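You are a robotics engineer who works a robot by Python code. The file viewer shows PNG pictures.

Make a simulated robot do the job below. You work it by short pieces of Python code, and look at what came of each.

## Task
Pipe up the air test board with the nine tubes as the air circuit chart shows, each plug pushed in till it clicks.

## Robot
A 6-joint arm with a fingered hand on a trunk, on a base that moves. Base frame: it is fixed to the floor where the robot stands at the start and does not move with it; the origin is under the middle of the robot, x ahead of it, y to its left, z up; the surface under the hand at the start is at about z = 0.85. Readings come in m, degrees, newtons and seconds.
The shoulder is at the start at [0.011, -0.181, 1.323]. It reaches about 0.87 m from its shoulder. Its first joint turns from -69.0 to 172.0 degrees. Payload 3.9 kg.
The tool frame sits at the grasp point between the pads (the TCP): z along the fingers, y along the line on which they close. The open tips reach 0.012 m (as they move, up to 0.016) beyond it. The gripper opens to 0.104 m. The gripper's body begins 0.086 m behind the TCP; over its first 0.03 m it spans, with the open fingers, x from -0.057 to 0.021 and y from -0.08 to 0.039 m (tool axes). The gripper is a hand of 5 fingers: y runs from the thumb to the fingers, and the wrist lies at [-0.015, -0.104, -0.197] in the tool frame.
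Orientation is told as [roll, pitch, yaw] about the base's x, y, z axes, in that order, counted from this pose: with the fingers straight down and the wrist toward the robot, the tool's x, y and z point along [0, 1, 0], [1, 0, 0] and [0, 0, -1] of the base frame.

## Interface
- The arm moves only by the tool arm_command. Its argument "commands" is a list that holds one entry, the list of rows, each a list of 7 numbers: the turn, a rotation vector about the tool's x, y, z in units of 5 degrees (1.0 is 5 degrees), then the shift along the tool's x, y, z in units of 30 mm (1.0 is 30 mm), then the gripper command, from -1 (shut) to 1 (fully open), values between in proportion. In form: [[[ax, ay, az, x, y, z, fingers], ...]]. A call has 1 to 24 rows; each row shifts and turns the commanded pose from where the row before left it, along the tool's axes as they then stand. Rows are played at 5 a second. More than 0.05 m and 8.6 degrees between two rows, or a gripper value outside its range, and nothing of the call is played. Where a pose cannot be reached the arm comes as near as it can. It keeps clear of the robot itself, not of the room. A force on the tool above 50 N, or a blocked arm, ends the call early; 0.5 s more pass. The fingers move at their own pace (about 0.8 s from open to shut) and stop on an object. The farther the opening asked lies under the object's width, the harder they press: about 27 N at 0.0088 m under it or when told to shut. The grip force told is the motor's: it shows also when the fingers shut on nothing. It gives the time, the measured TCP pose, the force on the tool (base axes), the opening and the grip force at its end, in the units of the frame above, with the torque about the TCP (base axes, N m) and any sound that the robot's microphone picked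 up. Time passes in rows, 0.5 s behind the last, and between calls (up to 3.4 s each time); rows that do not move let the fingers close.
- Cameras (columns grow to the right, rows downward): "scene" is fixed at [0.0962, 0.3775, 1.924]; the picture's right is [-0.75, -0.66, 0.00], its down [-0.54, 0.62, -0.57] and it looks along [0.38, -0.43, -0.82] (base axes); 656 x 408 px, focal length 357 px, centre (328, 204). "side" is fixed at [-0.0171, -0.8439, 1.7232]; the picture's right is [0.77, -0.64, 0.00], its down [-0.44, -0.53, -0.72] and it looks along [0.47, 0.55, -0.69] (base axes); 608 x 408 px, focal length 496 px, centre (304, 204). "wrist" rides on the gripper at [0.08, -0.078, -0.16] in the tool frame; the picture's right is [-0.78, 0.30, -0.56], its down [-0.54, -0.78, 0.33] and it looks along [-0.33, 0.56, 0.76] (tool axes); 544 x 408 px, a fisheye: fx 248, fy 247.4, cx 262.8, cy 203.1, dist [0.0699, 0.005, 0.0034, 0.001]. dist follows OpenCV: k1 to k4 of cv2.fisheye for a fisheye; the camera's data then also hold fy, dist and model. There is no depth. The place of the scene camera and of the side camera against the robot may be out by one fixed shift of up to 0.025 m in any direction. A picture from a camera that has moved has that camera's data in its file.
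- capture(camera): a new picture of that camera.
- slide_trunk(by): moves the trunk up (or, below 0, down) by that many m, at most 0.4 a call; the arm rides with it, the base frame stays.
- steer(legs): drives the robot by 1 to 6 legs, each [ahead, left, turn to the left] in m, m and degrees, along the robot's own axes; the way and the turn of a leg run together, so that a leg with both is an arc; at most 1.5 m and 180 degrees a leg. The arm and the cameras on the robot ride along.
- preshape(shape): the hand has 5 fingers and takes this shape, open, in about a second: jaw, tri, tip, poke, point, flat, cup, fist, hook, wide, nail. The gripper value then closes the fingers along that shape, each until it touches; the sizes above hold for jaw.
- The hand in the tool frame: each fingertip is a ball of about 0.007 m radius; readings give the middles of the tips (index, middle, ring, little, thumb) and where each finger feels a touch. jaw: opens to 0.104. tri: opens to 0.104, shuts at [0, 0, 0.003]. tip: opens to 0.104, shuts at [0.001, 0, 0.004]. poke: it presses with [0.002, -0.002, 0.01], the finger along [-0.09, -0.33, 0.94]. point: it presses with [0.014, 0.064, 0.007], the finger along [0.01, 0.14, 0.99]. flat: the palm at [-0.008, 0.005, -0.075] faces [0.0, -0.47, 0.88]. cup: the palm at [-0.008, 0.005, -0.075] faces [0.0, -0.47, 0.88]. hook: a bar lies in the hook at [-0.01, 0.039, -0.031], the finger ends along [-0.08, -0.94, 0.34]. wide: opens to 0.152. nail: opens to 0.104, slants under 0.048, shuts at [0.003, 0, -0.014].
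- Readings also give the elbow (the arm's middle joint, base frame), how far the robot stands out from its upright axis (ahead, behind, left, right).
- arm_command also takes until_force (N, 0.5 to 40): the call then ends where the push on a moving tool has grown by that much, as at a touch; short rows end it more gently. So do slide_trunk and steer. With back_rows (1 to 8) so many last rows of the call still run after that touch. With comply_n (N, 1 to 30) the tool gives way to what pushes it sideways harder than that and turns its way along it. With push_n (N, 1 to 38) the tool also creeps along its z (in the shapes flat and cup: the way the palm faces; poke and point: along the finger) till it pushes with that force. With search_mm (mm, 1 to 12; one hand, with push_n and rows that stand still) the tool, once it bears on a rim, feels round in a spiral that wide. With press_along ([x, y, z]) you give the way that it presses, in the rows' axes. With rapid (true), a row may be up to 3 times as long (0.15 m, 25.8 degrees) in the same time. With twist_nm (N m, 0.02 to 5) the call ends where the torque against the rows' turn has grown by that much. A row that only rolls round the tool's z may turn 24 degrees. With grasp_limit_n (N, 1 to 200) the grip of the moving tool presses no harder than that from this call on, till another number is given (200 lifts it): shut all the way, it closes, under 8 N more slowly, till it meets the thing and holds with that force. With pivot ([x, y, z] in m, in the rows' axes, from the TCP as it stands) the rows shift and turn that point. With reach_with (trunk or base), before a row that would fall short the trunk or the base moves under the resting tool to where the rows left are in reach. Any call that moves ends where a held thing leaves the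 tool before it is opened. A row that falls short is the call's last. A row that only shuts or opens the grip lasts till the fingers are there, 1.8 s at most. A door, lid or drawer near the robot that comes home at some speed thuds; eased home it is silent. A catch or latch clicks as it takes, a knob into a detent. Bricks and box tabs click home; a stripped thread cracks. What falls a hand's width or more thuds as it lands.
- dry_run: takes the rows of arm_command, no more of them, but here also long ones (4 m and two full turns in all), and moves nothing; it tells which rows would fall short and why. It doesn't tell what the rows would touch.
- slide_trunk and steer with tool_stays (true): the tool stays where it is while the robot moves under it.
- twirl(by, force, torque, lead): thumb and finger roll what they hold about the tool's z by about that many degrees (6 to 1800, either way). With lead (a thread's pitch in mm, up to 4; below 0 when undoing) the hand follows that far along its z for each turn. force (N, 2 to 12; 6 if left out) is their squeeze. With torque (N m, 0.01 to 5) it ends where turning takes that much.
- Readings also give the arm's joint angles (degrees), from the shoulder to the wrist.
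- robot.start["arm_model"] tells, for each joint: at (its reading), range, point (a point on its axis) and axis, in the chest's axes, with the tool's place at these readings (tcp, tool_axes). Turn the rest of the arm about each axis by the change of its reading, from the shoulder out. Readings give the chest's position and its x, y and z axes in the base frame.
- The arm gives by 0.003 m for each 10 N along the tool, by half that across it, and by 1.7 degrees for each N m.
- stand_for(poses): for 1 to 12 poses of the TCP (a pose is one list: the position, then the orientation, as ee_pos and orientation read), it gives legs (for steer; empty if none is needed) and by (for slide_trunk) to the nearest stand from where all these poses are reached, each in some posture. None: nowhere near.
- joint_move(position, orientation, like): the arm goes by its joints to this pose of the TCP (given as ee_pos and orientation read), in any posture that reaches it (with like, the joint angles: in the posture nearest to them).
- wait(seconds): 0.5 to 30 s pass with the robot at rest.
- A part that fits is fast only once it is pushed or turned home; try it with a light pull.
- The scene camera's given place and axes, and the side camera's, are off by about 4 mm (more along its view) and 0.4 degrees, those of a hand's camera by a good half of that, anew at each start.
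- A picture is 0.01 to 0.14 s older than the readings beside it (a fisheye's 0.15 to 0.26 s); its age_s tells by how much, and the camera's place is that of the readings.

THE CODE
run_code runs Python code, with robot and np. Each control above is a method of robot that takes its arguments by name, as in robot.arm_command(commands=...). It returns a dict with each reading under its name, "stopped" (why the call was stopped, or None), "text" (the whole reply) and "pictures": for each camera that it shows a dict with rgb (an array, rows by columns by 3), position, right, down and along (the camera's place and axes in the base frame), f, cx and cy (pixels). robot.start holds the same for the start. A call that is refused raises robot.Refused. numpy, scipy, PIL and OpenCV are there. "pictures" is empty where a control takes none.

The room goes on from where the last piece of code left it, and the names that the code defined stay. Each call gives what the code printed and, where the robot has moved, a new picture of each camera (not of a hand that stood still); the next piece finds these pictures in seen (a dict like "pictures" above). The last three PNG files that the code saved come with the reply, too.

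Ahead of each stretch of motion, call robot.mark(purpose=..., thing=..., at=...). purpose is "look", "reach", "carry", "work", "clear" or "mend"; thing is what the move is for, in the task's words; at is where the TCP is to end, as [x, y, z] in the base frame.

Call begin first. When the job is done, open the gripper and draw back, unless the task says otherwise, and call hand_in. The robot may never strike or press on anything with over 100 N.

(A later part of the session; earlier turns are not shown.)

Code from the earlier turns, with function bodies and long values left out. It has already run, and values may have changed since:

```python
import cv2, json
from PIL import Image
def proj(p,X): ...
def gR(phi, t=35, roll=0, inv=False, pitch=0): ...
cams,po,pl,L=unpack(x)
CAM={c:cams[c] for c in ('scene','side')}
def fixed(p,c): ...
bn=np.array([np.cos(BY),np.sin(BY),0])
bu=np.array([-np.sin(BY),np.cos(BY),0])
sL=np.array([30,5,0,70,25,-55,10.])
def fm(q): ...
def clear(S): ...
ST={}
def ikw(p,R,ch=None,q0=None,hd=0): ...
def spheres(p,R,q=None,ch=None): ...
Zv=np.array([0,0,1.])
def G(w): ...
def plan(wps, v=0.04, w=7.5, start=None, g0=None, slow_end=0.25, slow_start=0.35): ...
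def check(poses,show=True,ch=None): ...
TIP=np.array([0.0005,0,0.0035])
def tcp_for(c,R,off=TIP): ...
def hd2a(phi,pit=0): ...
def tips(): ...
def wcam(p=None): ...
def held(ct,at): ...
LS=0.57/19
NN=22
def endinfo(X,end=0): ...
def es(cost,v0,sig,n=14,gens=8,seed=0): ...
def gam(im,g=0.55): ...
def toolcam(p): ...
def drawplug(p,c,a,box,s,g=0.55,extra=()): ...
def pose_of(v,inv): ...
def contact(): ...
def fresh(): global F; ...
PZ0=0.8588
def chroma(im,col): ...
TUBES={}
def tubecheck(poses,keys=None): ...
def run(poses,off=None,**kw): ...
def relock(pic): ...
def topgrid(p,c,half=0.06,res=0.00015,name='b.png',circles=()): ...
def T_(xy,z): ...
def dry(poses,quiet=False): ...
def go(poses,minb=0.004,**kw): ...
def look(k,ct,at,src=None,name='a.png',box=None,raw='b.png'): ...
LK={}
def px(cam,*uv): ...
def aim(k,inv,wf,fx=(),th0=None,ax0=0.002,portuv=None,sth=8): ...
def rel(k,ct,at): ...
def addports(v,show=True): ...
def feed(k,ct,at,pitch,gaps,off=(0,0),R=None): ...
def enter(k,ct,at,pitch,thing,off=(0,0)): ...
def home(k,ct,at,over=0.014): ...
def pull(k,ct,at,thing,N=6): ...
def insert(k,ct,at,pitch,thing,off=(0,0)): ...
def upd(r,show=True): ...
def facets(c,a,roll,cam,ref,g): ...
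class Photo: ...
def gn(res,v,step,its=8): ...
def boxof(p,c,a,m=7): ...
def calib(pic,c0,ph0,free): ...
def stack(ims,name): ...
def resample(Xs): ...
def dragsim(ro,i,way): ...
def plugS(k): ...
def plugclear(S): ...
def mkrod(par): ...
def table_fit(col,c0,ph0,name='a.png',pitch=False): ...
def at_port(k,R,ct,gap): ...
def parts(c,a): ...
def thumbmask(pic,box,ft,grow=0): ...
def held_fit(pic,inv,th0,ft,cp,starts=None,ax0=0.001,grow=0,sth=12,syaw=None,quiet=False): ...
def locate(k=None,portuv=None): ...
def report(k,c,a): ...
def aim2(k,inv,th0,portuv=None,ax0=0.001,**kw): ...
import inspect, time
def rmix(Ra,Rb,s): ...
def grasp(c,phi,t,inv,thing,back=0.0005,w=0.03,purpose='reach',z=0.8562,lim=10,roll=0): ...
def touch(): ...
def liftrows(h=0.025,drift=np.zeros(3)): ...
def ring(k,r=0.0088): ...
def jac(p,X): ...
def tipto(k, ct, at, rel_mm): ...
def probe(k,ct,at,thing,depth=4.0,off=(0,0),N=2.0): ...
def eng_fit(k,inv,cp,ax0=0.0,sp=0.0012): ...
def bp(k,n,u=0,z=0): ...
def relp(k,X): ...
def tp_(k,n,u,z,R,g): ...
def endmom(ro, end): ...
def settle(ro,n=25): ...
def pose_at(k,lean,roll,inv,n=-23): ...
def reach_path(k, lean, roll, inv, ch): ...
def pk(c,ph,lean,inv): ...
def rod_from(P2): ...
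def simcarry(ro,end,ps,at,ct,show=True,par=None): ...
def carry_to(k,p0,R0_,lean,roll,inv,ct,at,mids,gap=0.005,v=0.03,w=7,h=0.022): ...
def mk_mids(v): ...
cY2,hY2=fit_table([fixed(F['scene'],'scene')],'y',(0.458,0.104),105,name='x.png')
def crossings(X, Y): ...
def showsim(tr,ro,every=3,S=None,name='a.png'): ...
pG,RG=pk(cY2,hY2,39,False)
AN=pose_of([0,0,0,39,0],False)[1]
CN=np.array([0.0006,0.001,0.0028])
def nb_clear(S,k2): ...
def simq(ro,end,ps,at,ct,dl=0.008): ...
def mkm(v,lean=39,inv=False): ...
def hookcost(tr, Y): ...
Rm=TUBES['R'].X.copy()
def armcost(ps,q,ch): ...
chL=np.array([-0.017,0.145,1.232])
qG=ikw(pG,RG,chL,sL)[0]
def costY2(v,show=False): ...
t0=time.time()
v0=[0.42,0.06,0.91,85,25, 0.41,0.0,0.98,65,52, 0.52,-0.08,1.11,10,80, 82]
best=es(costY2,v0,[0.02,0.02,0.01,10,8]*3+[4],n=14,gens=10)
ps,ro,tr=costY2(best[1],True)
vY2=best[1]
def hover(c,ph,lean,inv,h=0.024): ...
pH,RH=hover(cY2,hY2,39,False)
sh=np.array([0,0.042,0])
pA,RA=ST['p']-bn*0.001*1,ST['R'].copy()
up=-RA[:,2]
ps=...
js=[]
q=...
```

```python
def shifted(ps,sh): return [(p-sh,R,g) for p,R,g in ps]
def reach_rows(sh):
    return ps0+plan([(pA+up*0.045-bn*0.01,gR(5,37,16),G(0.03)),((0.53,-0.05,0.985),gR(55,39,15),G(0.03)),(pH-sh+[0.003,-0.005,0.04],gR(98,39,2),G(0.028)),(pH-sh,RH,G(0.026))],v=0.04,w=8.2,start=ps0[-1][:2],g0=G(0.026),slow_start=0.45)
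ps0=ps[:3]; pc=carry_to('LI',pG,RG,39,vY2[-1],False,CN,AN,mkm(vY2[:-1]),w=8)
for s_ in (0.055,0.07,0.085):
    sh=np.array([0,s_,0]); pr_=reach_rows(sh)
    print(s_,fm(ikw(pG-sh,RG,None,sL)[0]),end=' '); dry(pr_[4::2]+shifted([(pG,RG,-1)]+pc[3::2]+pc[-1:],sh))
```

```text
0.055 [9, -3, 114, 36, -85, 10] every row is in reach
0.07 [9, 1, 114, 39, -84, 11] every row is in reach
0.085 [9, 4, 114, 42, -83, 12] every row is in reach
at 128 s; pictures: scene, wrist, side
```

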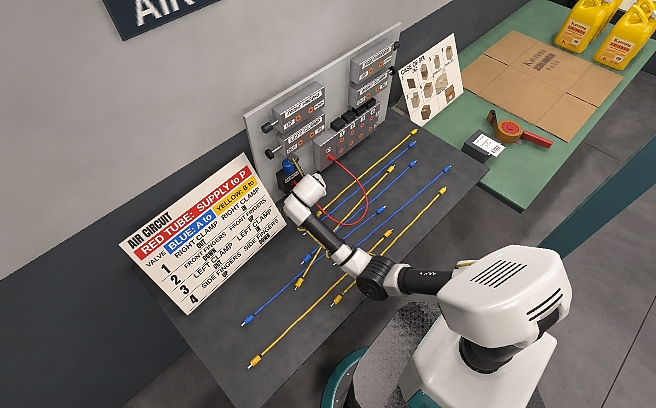

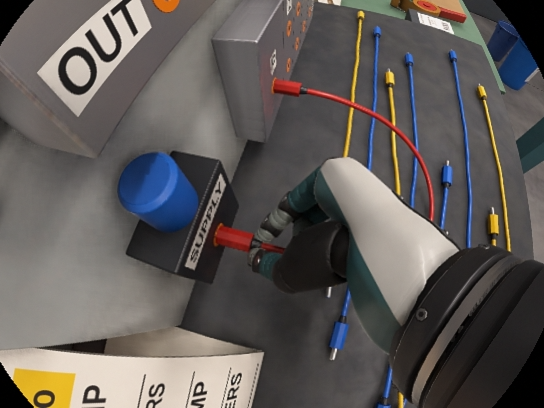

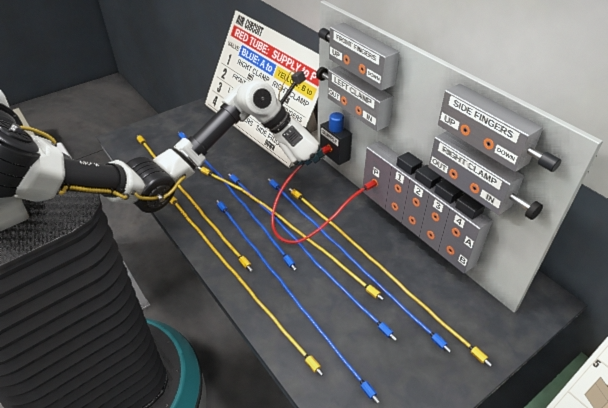

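```python
sh=np.array([0,0.068,0]); pr_=reach_rows(sh)
robot.mark(purpose='clear',thing='red tube',at=pr_[2][0].tolist())
r=run(pr_[:3],off=-bn*0.001)
robot.mark(purpose='reach',thing='yellow tube plug for LEFT CLAMP IN',at=pH.tolist())
ST['p'],ST['R']=pr_[2][0]*0.6+ST['p']*0.4,ST['R']
r=go(pr_[3:])
if r and not r['stopped']:
    r=upd(robot.steer(legs=[[0,0.068,0]])); print(r['robot x, y, heading'],r['chest position'],ST['p']-pH)
    fresh(); relock(F['wrist']); c,ph=table_fit('y',cY2,hY2,pitch=True); topgrid(wcam(F['wrist']),c,0.05,0.00012,circles=tips())
```

```text
t 129.9 p [0.6498, -0.1182, 0.9551] o [35.3, 14.0, -93.9] F [-0.1, 0.8, -0.3] w 0.0269 0.0 q [42, -11, 75, -38, -88, 107] | joints allow a turn about the tool's z of: [70.0, -270.0]
   off goal mm [-0.6 -0.   1.1] deg [ 0.  -0.1  0.1]
rows 15 ikerr 0.0000 limit margin 13 maxdq 9 board 0.058 table 0.005 min j4 84 min|j6| 88 end [11, 0, 117, 39, -88, 14]
t 133.3 p [0.4613, 0.0345, 0.8861] o [39.0, 0.1, 11.7] F [-0.2, -0.1, 0.3] w 0.0265 0.0 q [11, 0, 117, 38, -88, 14] | joints allow a turn about the tool's z of: [0.0, -100.0]
   off goal mm [ 1.2 -1.   0.9] deg [-0.   0.1 -0.1]
t 134.9 p [0.4611, 0.1046, 0.887] o [39.0, 0.2, 11.6] F [0.8, 0.2, 0.6] w 0.0265 0.1 q [11, 0, 117, 38, -88, 14] | 
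[0.0027, 0.1813, 0.0] [-0.018, 0.1793, 1.2327] [0.001  0.0011 0.0018]
plug [0.4628 0.1043 0.8588] heading 112.6 [ 3.3 -1.7 10.8]
refined [0.4623 0.1042 0.8566] heading 108.7 [-0.6 -0.1 -3.9 21.2 -3.9 -2.2] cost 0.44
at 135 s; pictures: scene, wrist, side, a.png, b.png
```

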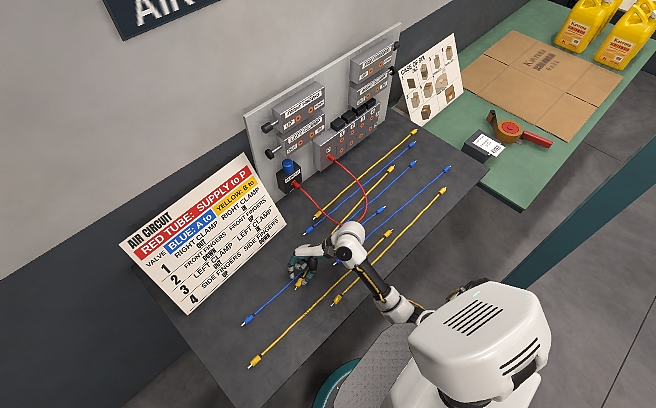

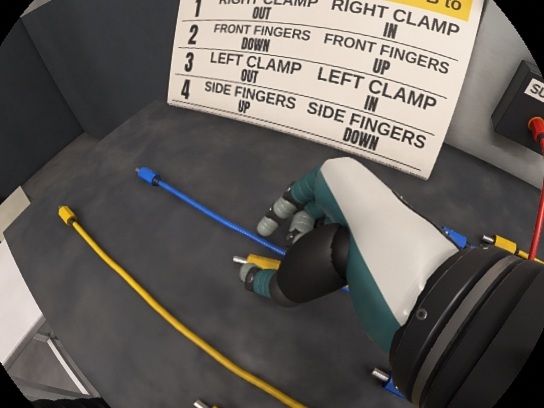

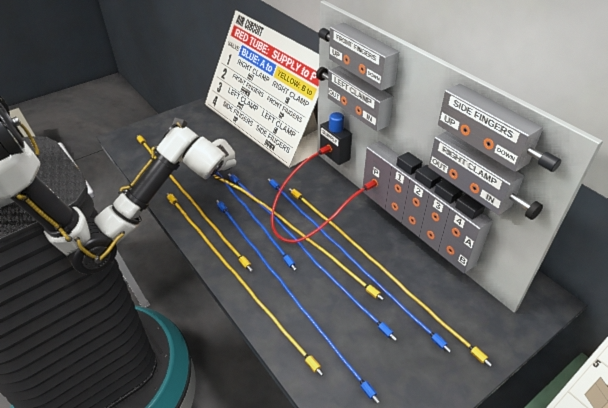

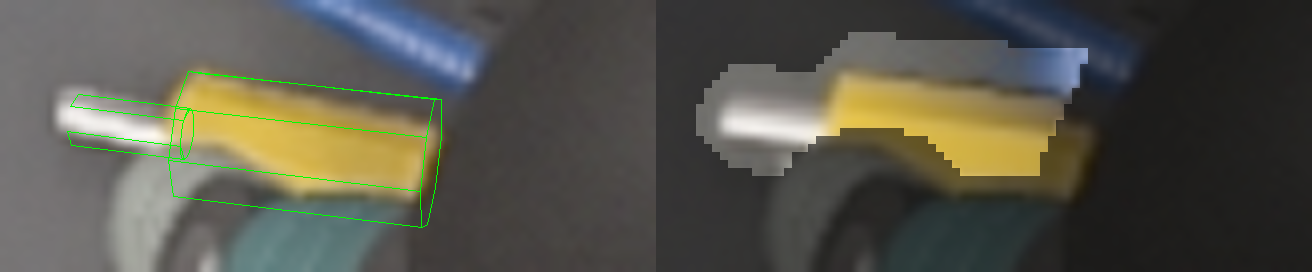

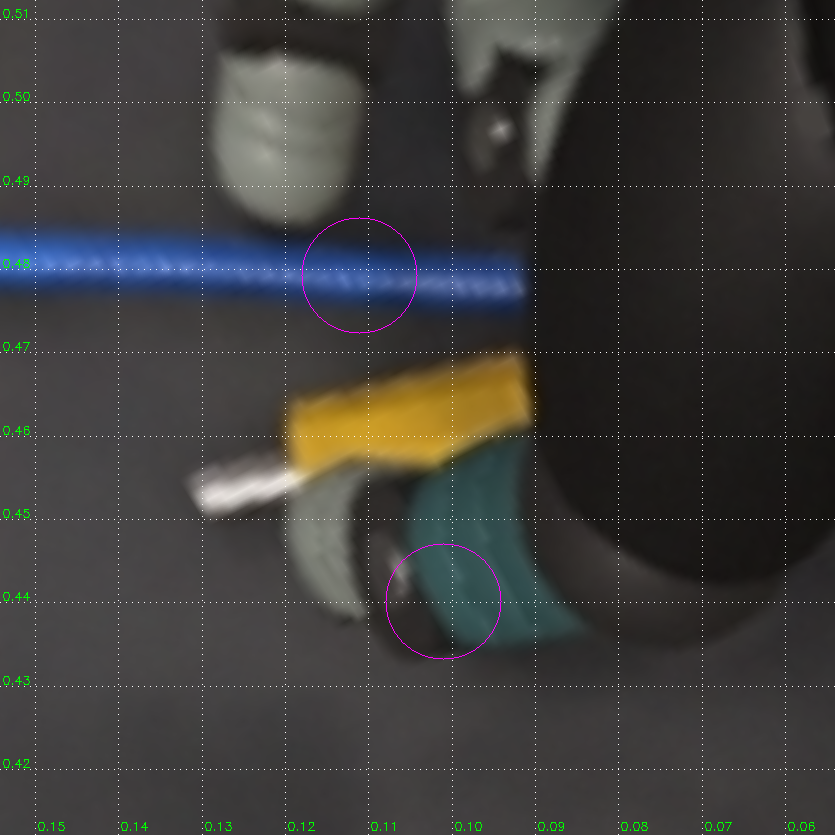

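```python
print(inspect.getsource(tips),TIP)
def plugcaps(c,ph):
    a=hd2a(ph); c=np.r_[c[0],c[1],PZ0]
    return np.array([np.r_[c+a*s,0.0076] for s in np.linspace(-0.011,0.011,5)]+[np.r_[c+a*s,0.003] for s in (0.018,0.025)]+[np.r_[c-a*0.018,0.0045]])
def scl(S,Q): return (np.linalg.norm(S[:,None,:3]-Q[None,:,:3],axis=2)-S[:,3:4]-Q[None,:,3]).min()
c=np.array([0.4595,0.1047,PZ0]); ph=101.7
for lean in (39,35,32,29):
    for hd_ in (101.7,97):
        R_=gR(hd_,lean); p_=tcp_for(np.r_[c[:2],0.8575],R_); S_=spheres(p_,R_); print(lean,hd_,'B2_L %.1f'%(scl(S_,plugcaps(pl['B2_L'],87))*1000),'table %.1f'%(clear(S_)[1]*1000),fm(ikw(p_,R_)[0]))
for lean in (32,29):
    p_,R_,q,e=reach_path('LI',lean,81,False,ST['ch']); print(fm(q),e,clear(spheres(p_+bn*0.003,R_,q)))
```

```text
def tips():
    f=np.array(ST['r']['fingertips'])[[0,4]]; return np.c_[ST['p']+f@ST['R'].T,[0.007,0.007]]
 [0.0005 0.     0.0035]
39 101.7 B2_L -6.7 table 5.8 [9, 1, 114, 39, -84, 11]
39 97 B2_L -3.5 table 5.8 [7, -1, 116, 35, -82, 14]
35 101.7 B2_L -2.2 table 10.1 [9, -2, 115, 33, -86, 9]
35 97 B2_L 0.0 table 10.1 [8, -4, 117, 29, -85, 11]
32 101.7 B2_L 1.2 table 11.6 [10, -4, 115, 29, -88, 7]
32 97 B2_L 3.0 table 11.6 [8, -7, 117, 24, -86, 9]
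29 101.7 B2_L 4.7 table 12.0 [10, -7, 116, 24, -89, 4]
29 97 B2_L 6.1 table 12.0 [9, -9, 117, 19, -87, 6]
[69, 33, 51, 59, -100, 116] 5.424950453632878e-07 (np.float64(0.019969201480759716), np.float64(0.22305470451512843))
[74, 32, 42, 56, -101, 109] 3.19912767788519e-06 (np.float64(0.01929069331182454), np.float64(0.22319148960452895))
at 135 s; pictures: none, as the robot has not moved
```

```python
def grasp(c,phi,t,inv,thing,back=0.0005,w=0.026,side=0,purpose='reach',z=0.8560,lim=10,roll=0,dryonly=False):
    # side: the hand goes down shifted by so many m along its y, and centres as it shuts
    R=gR(phi,t,roll,inv); y=R[:,1]*[1,1,0]; p=tcp_for(np.r_[(np.array(c)-hd2a(phi)*back)[:2],z],R)-y*0.0012; s_=y*side; d=p+s_-ST['p']; Rs=ST['R']; p_=ST['p']
    ps=[(p_+d*[0.6,0.6,0.15],rmix(Rs,R,0.5),G(w+0.002)),(p_+d*[1,1,0.45],rmix(Rs,R,0.95),G(w)),(p_+d*[1,1,0.8],R,G(w-0.002)),(p+s_,R,G(w-0.003)),(p+s_*0.6,R,-1),(p,R,-1),(p,R,-1)]
    o=check(ps)
    if o[:,0].max()>0.002 or o[:,3].min()<0.003 or not dry(ps,True) or dryonly: print('NOT RUN'); return
    robot.mark(purpose=purpose,thing=thing,at=p.tolist())
    r=run(ps,grasp_limit_n=lim); print('contact',(ST['p']+ST['R']@contact()),r['fingertips'][0],r['fingertips'][4]); return r
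r=grasp(c,102,33,False,'yellow tube plug for LEFT CLAMP IN',back=-0.0015,w=0.024,side=-0.0028)
if r:
    fresh(); relock(F['wrist']); (c_,a_),im=held_fit(F['wrist'],False,33.5,np.array(ST['r']['fingertips'])[4],np.array([0.001,0,0.0028]),ax0=-0.0015,sth=1.5,starts=[(33,0),(33,22)]); stack([im],'b.png'); print(ST['p']+ST['R']@c_)
```

```text
rows 7 ikerr 0.0000 limit margin 19 maxdq 4 board 0.131 table 0.005 min j4 115 min|j6| 87 end [9, -4, 115, 30, -87, 7]
would fall short: row 3 (row 3: the arm would meet the robot's body; short by 0.01 m and 0.0 degrees; the last pose is in reach with the trunk moved by 0.05 m; with reach_with the robot looks for a place from which the rows are in reach)
NOT RUN
at 135 s; pictures: scene, wrist, side
```

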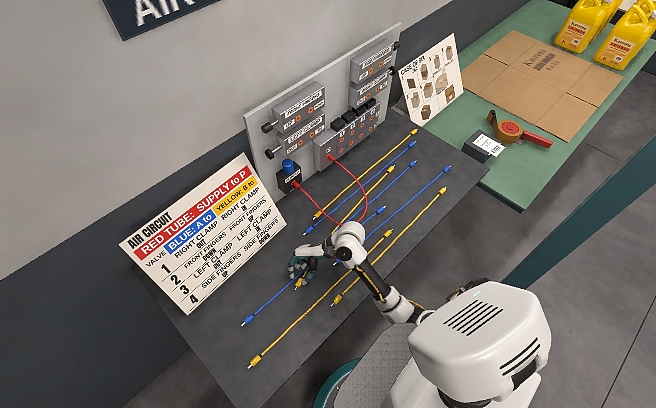

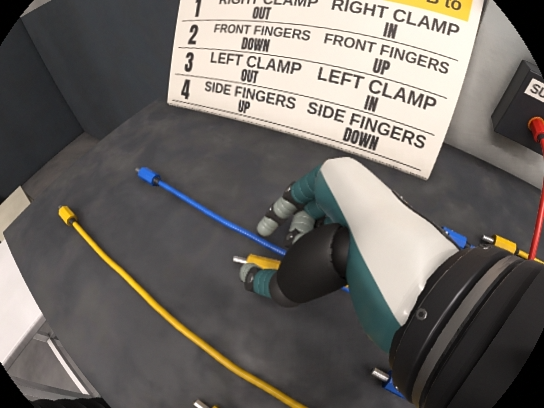

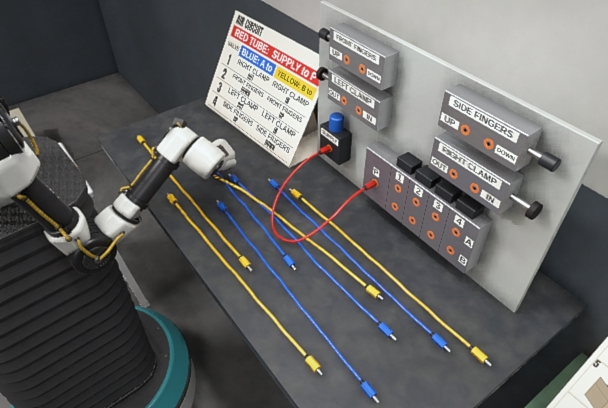

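```python
r=grasp(c,102.5,34.5,False,'yellow tube plug for LEFT CLAMP IN',back=-0.0015,w=0.024,side=-0.0028)
if r:
    fresh(); relock(F['wrist']); (c_,a_),im=held_fit(F['wrist'],False,35,np.array(ST['r']['fingertips'])[4],np.array([0.001,0,0.0028]),ax0=-0.0015,sth=1.5,starts=[(35,0),(35,22)]); stack([im],'b.png'); print(ST['p']+ST['R']@c_)
```

```text
rows 7 ikerr 0.0000 limit margin 21 maxdq 3 board 0.130 table 0.004 min j4 115 min|j6| 87 end [9, -2, 115, 33, -87, 8]
t 136.8 p [0.4599, 0.1022, 0.8622] o [34.7, -0.2, 12.6] F [-1.4, -1.1, 8.4] w 0.0089 9.9 q [10, -3, 115, 32, -87, 8] | touch: [[-0.0011, 0.0079, 0.0074], -, -, -, [0.001, -0.0102, 0.0043]] / joints allow a turn about the tool's z of: [0.0, -100.0]
   off goal mm [ 1.4 -1.4  3.6] deg [ 0.2 -0.2  0.1]
contact [0.4581 0.1052 0.8574] [0.0006, 0.0106, 0.0039] [0.0018, -0.0138, 0.0034]
held [ 1.7 -0.4  3.1 35.9 -0.3 -1.7] cost 0.211 [(np.float64(1.0), np.float64(35.9), np.float64(-0.3)), (np.float64(1.1), np.float64(35.2), np.float64(0.7))]
[0.4585 0.1056 0.8589]
at 137 s; pictures: scene, wrist, side, b.png
```

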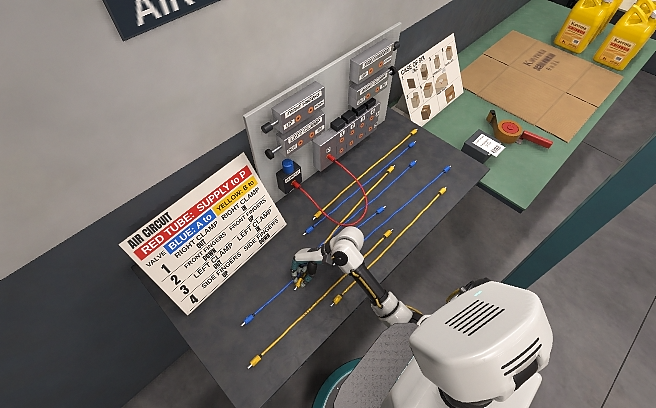

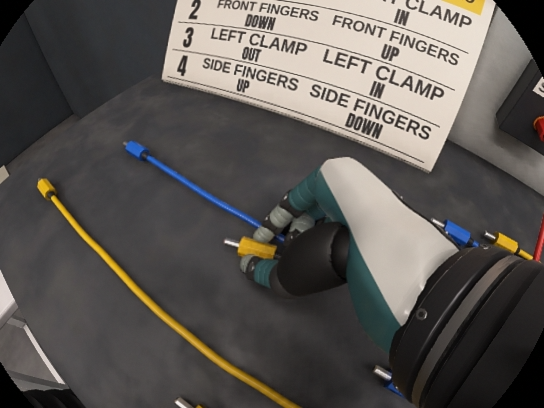

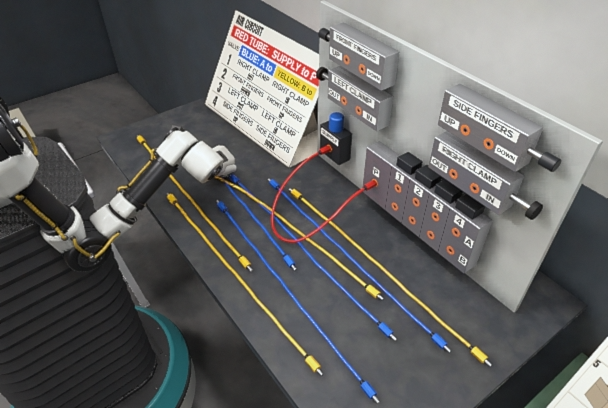

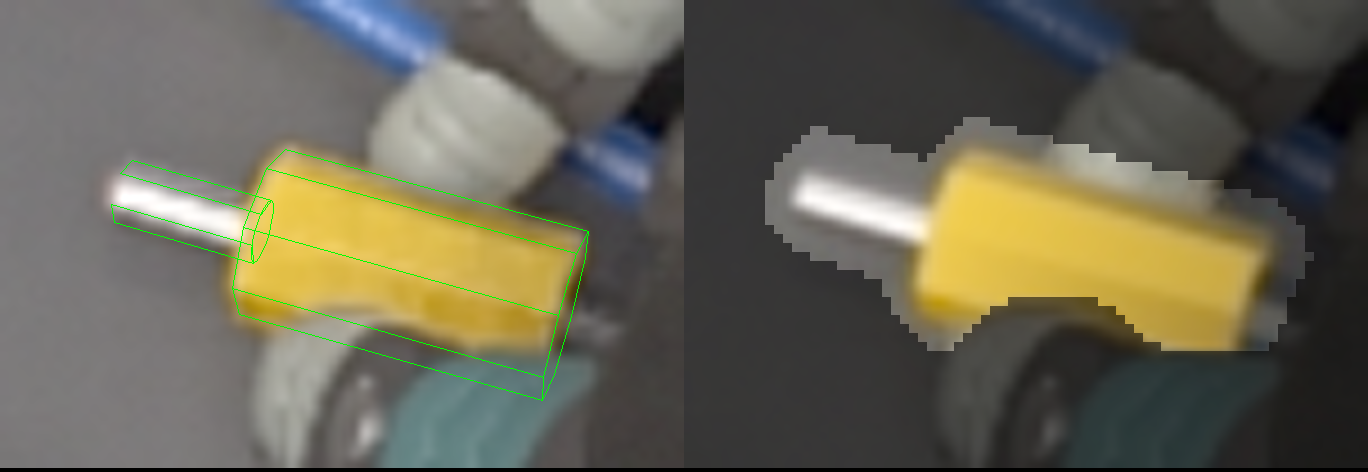

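```python
print(ST['r']['moment'])
ct=np.array([0.0017,0.0002,0.0031]); at=pose_of([0,0,0,35,0],False)[1]
pG,RG=ST['p'].copy(),ST['R'].copy()
off=-np.array(ST['r']['wrist_force'])*0.00033
ps=carry_to('LI',pG,RG,35,81,False,ct,at,mkm(vY2[:-1],35.5),w=7.5,gap=0.006)
ps[0]=(pG+Zv*0.0005,RG,-1)
ro,tr,Ms=simq(TUBES['Y2'],0,ps,at,ct); print(len(ps),endinfo(ro.X,1),Ms[:,0].round().astype(int).tolist(),hookcost(tr,Rm))
o=check(ps); tubecheck(ps[4:],['R']); print(dry(ps))
```

```text
[0.03, -0.01, 0.01]
28 [  0.5099  -0.4924   0.8581 -71.4563] [8, 11, 14, 16, 15, 15, 15, 15, 16, 13, 13, 11, 8, 5, 1, -3, -7, -11, -15, -16, -13, -9, -3, 2, 7, 10, 11, 11] 29
rows 28 ikerr 0.0000 limit margin 6 maxdq 11 board 0.035 table 0.006 min j4 63 min|j6| 86 end [61, 36, 63, 63, -99, 124]
tubes: {}
every row is in reach
True
at 137 s; pictures: scene, wrist, side
```

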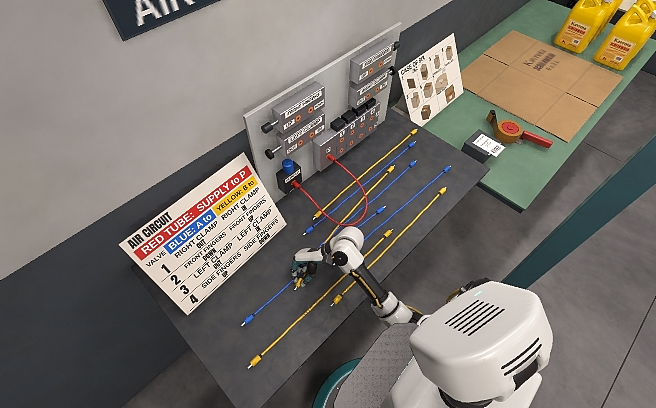

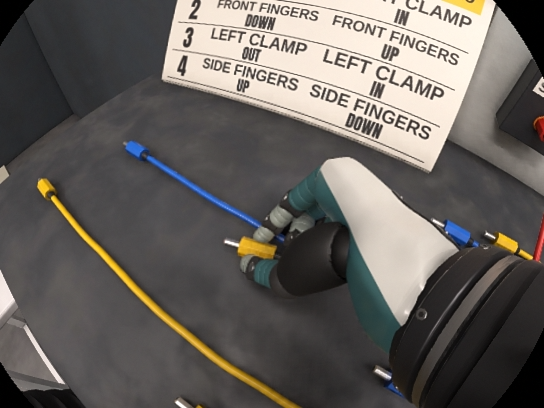

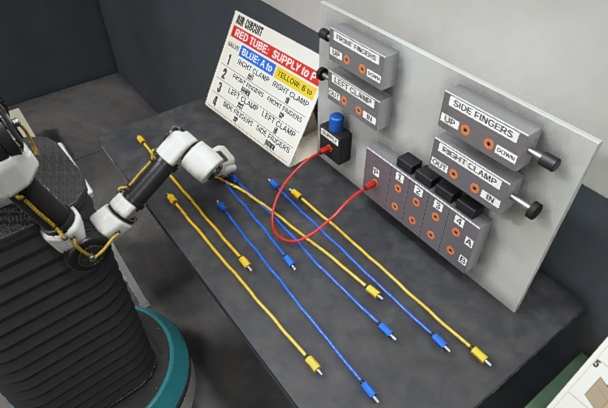

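```python
def holding():
    f=ST['r']['fingertips']; return f[0][1]-f[4][1]>0.0215
def do_carry(ps,thing,nl=4):
    off=-np.array(ST['r']['wrist_force'])*0.00033; robot.mark(purpose='carry',thing=thing,at=ps[-1][0].tolist())
    if len(ps)<=24: return run(ps,off=off)
    nl=max(nl,len(ps)-24); r=run(ps[:nl],off=off)
    if r['stopped'] or not holding(): print('HOLD LOST?',r['fingertips'][0],r['fingertips'][4]); return None
    ST['p']=0.65*ps[nl-1][0]+0.35*ST['p']; ST['R']=rmix(ps[nl-1][1],ST['R'],0.35)
    return run(ps[nl:])
r=do_carry(ps,'yellow tube plug to LEFT CLAMP IN')
if r and holding(): ct,at=aim2('LI',False,35)
```

```text
t 138.0 p [0.4592, 0.1041, 0.8815] o [34.5, 0.0, 12.5] F [0.2, 0.7, 0.4] w 0.0083 3.8 q [11, -4, 118, 32, -91, 10] | touch: [[0.0002, 0.007, 0.0039], -, -, -, [0.0013, -0.0077, 0.0027]] / joints allow a turn about the tool's z of: [0.0, -100.0]
   off goal mm [-0.3  1.5 -1. ] deg [-0.2  0.3  0.1]
t 144.0 p [0.6537, -0.2125, 1.1109] o [33.1, 80.7, -95.6] F [-0.5, -0.2, -0.4] w 0.0094 4.1 q [61, 35, 65, 63, -100, 126] | touch: [[0.0002, 0.0085, 0.0039], -, -, -, [0.0013, -0.0085, 0.004]] / joints allow a turn about the tool's z of: [20.0, -100.0]
   off goal mm [-0.1  1.8  0.3] deg [-0.3  0.3 -0.1]
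hand [ 0.6543 -0.2119  1.1116] shift [0. 0. 0.] []
held [ 0.6  0.9  4.  35.5 -5.1 -2.8] cost 0.571 [(np.float64(1.0), np.float64(34.7), np.float64(-5.5)), (np.float64(1.01), np.float64(37.9), np.float64(-4.3)), (np.float64(1.01), np.float64(34.0), np.float64(-5.5)), (np.float64(1.06), np.float64(25.7), np.float64(-9.8)), (np.float64(1.43), np.float64(32.2), np.float64(0.1))]
tip (n,u,z) mm [-6.2  4.4  2.4] pitch 4.8 yaw 1.4
at 144 s; pictures: scene, wrist, side, b.png, a.png
```

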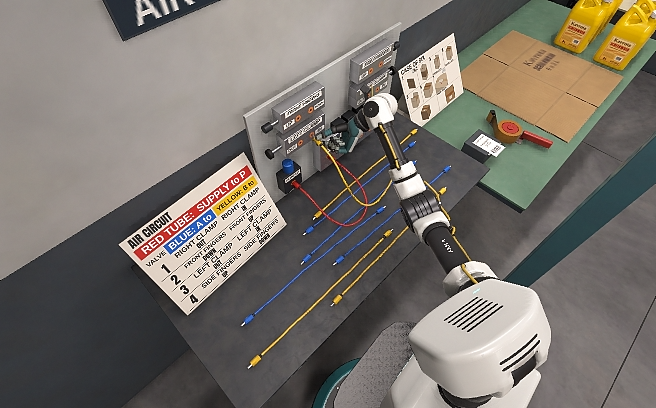

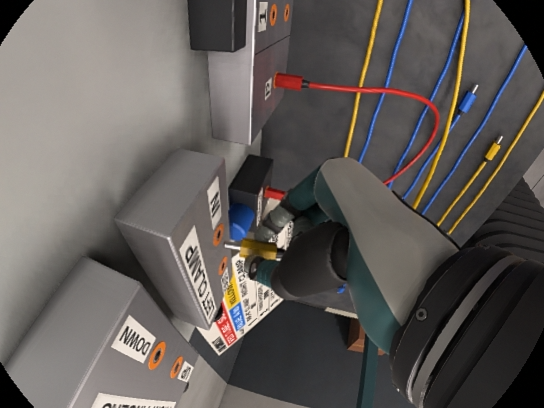

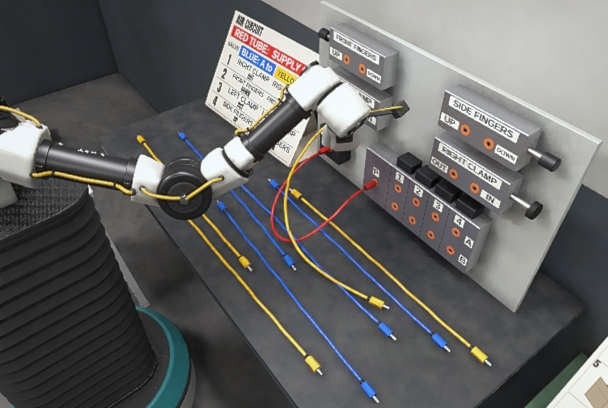

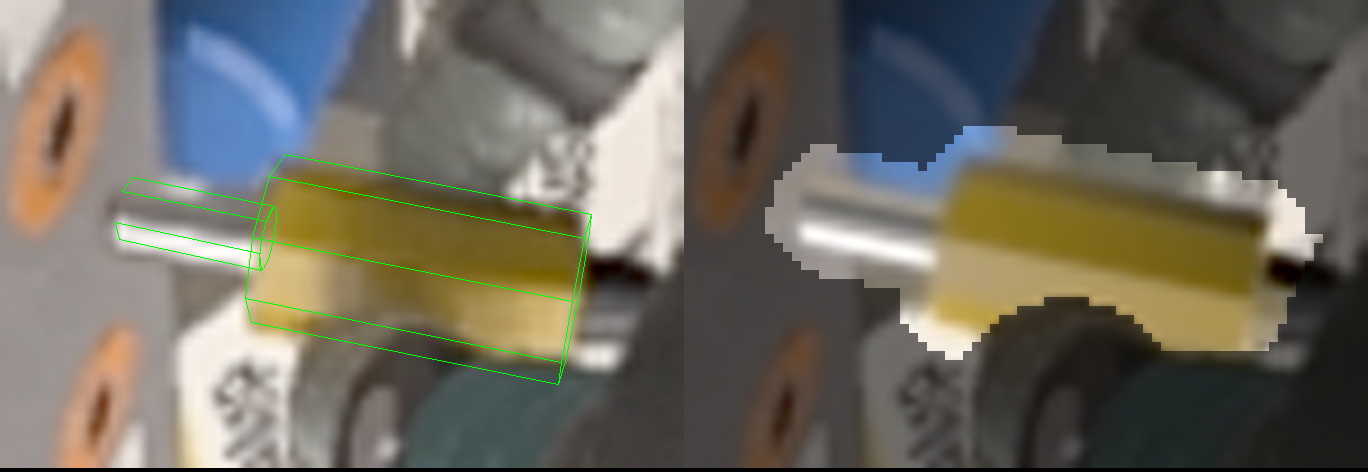

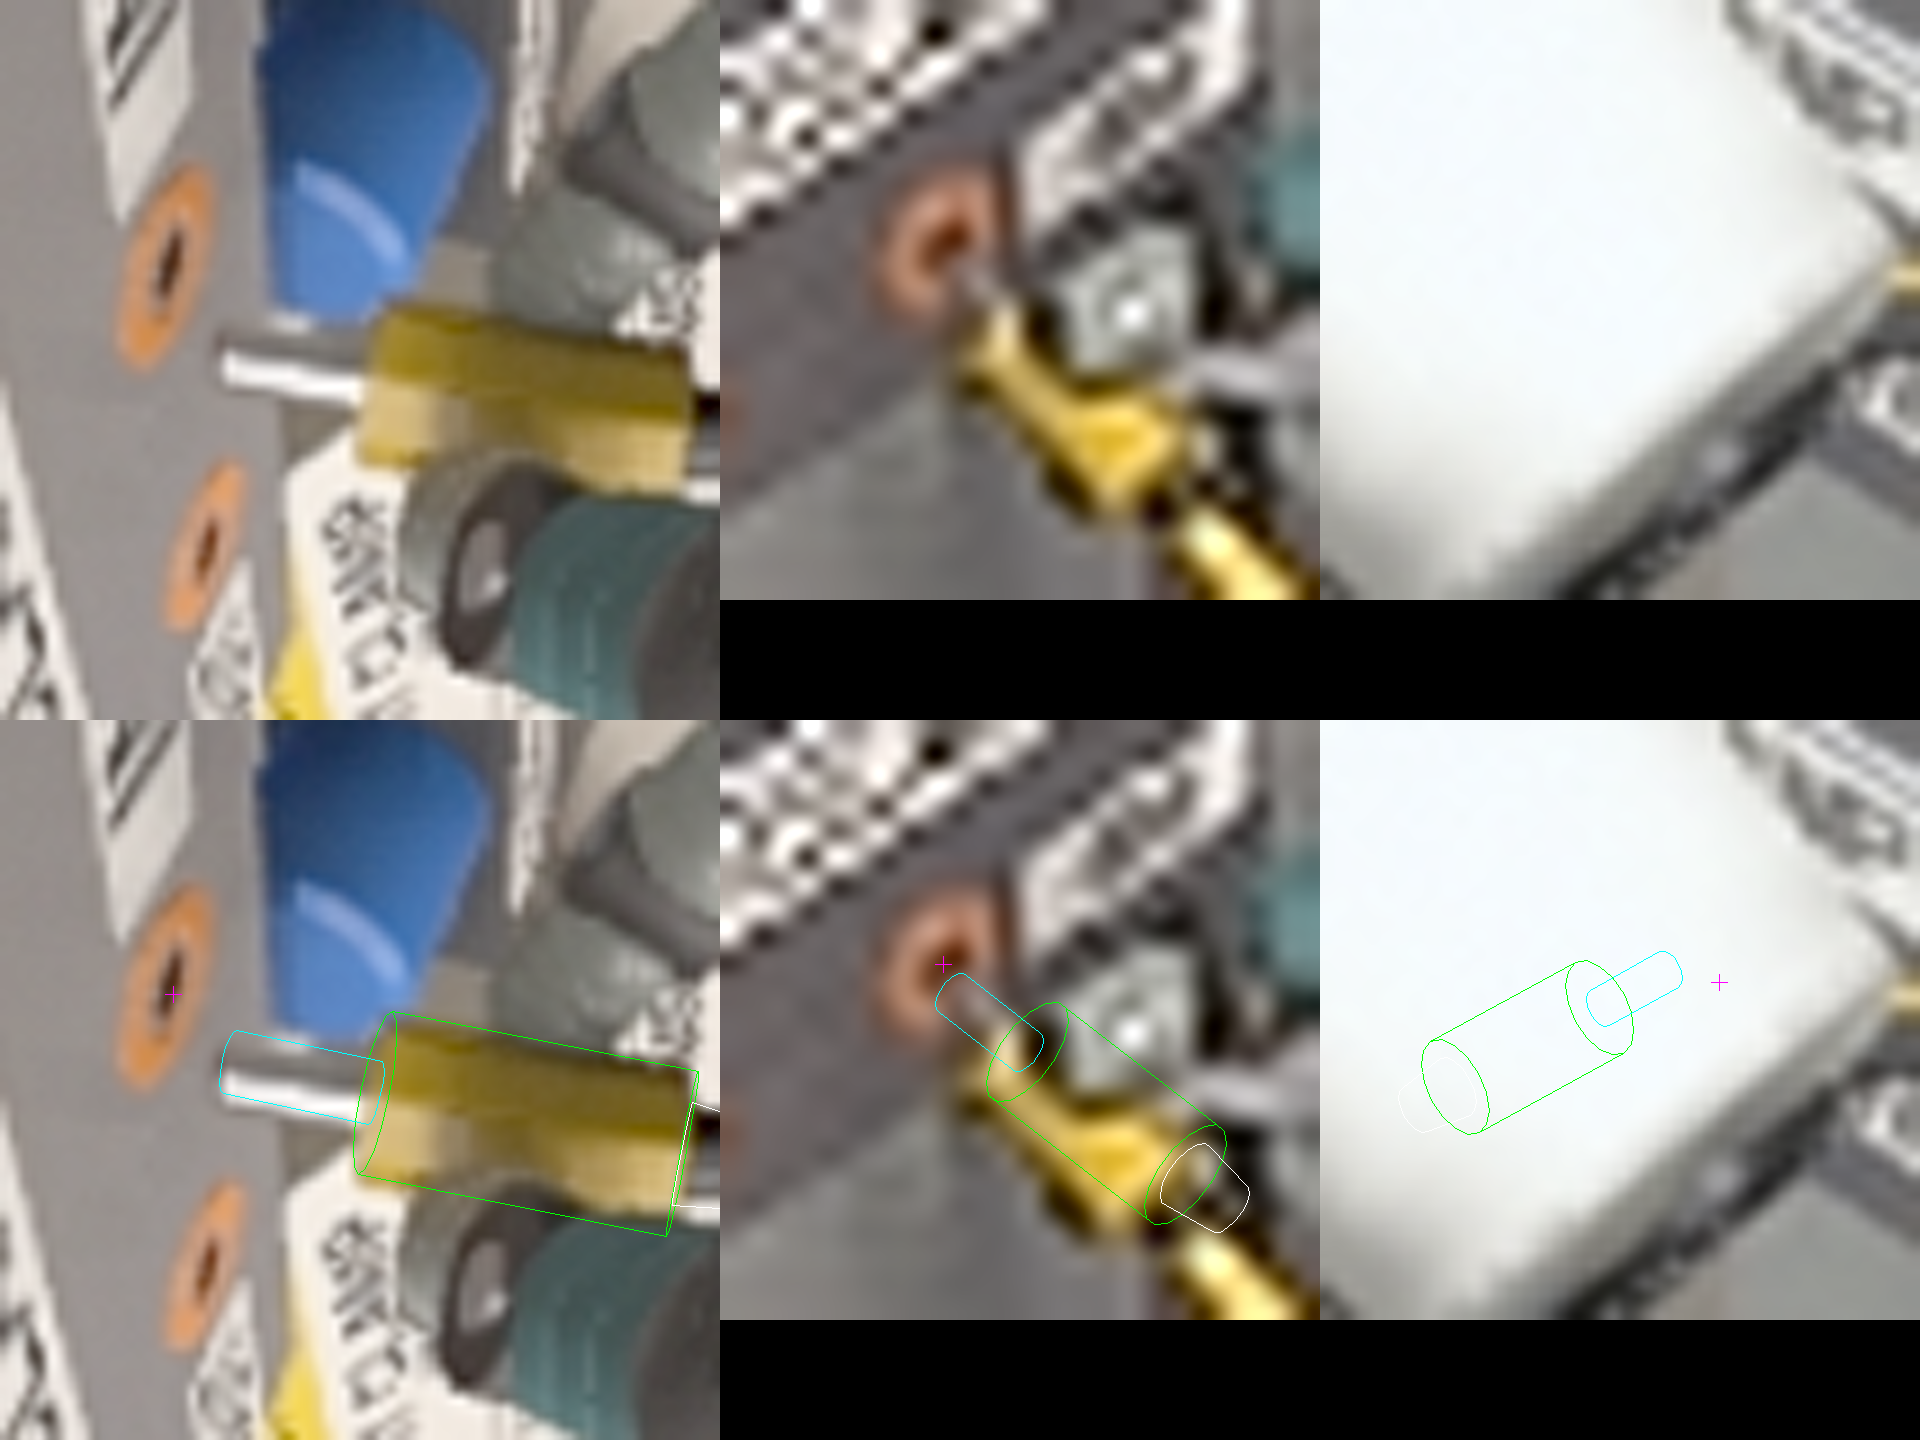

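```python
locate('LI',px('wrist',(167,267))); report('LI',ct,at)
def zoomover(cam,k,ct,at,h=11,s=36,g=0.8,alts=()):
    u,v=proj(CAM[cam],po[k]-bn*0.022)[0]; bb=(int(u-h),int(v-h),int(u-h)+2*h,int(v-h)+2*h); p=fixed(F[cam],cam)
    raw=cv2.resize(gam(F[cam]['rgb'][bb[1]:bb[3],bb[0]:bb[2]],g),None,fx=s,fy=s,interpolation=cv2.INTER_LANCZOS4); LK[cam]=(bb[0],bb[1],s,0)
    im=drawplug(p,*held(ct,at),bb,s,g,[po[k]])
    for X in tips():
        e=(proj(p,X[:3])[0]-bb[:2])*s; cv2.circle(im,(int(e[0]),int(e[1])),int(0.0065*p['f']/((X[:3]-p['position'])@p['along'])*s),(255,0,255),1)
    return np.hstack([raw,im])
Image.fromarray(zoomover('scene','LI',ct,at)).save('a.png')
W=wcam(F['wrist']); print({c_:jac(p_,po['LI']-bn*0.01).round(3).tolist() for c_,p_ in (('wrist',W),('scene',CAM['scene']))})
```

```text
hand [ 0.6536 -0.2115  1.1118] shift [-0.6  0.4  0.2] ['LI']
tip (n,u,z) mm [-6.8  4.8  2.6] pitch 4.8 yaw 1.4
{'wrist': [[-1.165, 0.047, -0.458], [-0.346, 0.734, 0.951]], 'scene': [[-0.218, -0.228, -0.01], [-0.159, 0.159, -0.229]]}
at 144 s; pictures: a.png
```

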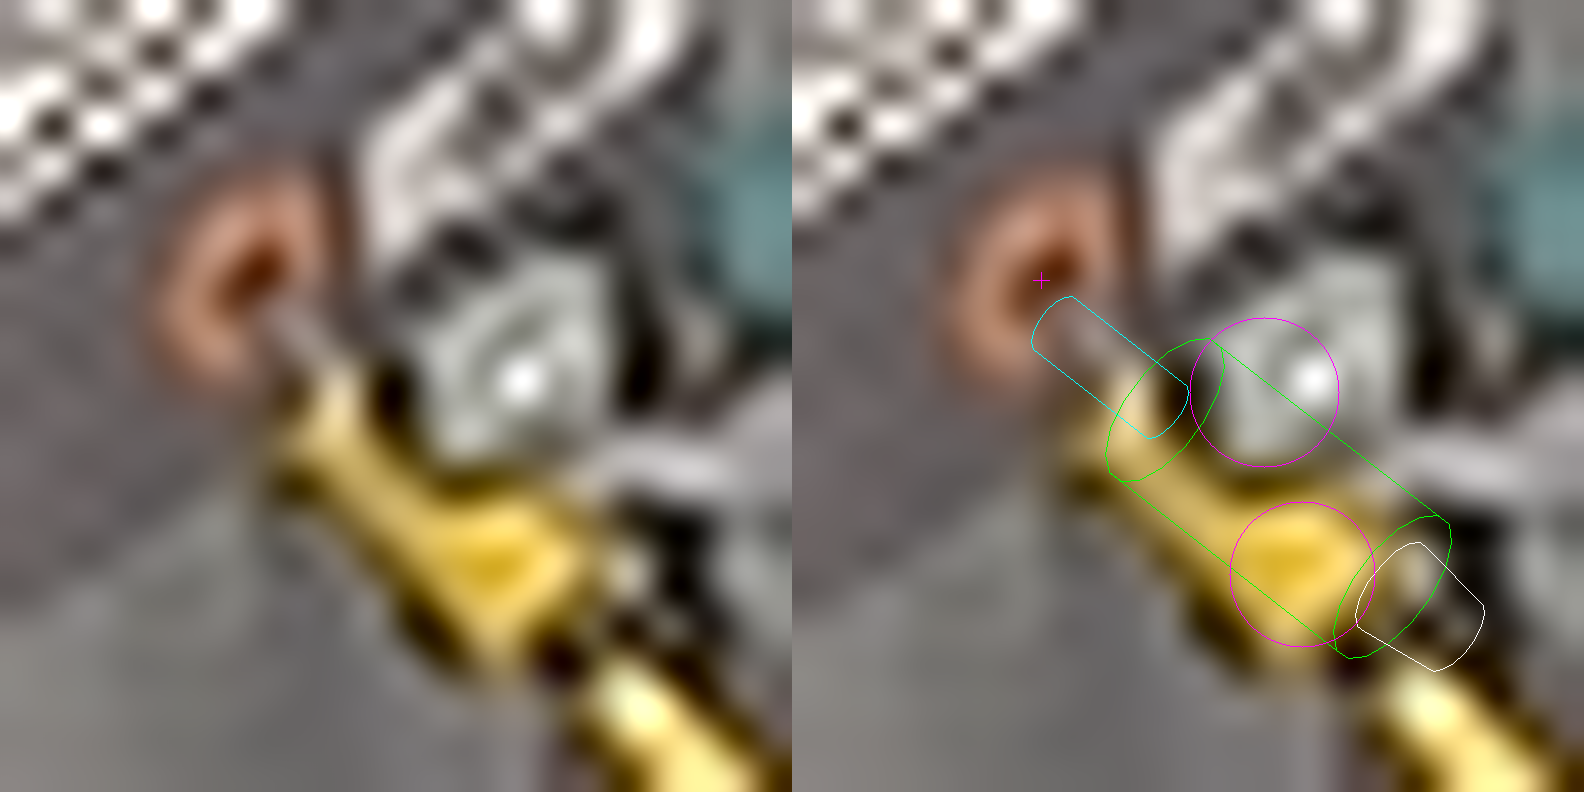

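```python
ray_=ct-toolcam(F['wrist'])['position']; ray_/=np.linalg.norm(ray_)
ct,at=tipto('LI',ct+ray_*0.0015,at,(-6.9,4.4,2.9)); report('LI',ct,at)
def probe(k,ct,at,thing,depth=5.5,off=(0,0),N=3.0):
    d=rel(k,ct,at); g0=-d[0]; p0,Rs=ST['p'].copy(),ST['R'].copy(); aw=Rs@at; sl=np.array([aw@bu,aw[2]])/(aw@bn)
    gs=([g0-(g0-2.0)*0.35,g0-(g0-2.0)*0.7] if np.hypot(d[1],d[2])>2.5 or g0>6 else [g0-(g0-2.0)*0.5]); n0=len(gs); gs+=list(np.linspace(2.0,-depth,int(round((depth+2)/1.3))+1)); ps=[]
    for i,g in enumerate(gs):
        s=min(1,(i+1)/n0*0.97) if i<n0 else 1; lat=(np.array(off)-d[1:])*s+sl*max(0,-g-1.5)
        ps.append((p0+(bn*(g0-g)+bu*lat[0]+Zv*lat[1])*0.001,Rs,-1))
    o=check(ps)
    if o[:,3].min()<0.003 or not dry(ps,True): print('NOT RUN'); return None
    robot.mark(purpose='work',thing=thing,at=ps[-1][0].tolist())
    r=run(ps,until_force=N); print('tip',rel(k,ct,at)); return r
r=probe('LI',ct,at,'yellow tube plug into LEFT CLAMP IN')
if r: fresh(); relock(F['wrist']); look('LI',ct,at,F,box=(210,205,290,285))
```

```text
tip (n,u,z) mm [-6.9  4.4  2.9] pitch 7.1 yaw -2.0
rows 9 ikerr 0.0000 limit margin 16 maxdq 2 board 0.023 table 0.217 min j4 57 min|j6| 99 end [65, 34, 57, 60, -99, 121]
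t 150.1 p [0.661, -0.2164, 1.1097] o [33.3, 80.7, -95.3] F [-0.8, 0.4, 0.0] w 0.0093 8.1 q [63, 34, 61, 61, -99, 123] | touch: [[0.0006, 0.009, 0.0043], -, -, -, [-0.0011, -0.0058, 0.0032]] / joints allow a turn about the tool's z of: [10.0, -100.0] / stopped in row 7: the force on the tool changed by as much as was asked; the commanded pose now lies on the row's line, as far along as the tool got
   off goal mm [-4.7  0.4  0.3] deg [-0.   0.1 -0. ]
tip [ 0.8 -0.1  0.7]
at 151 s; pictures: scene, wrist, side, a.png
```

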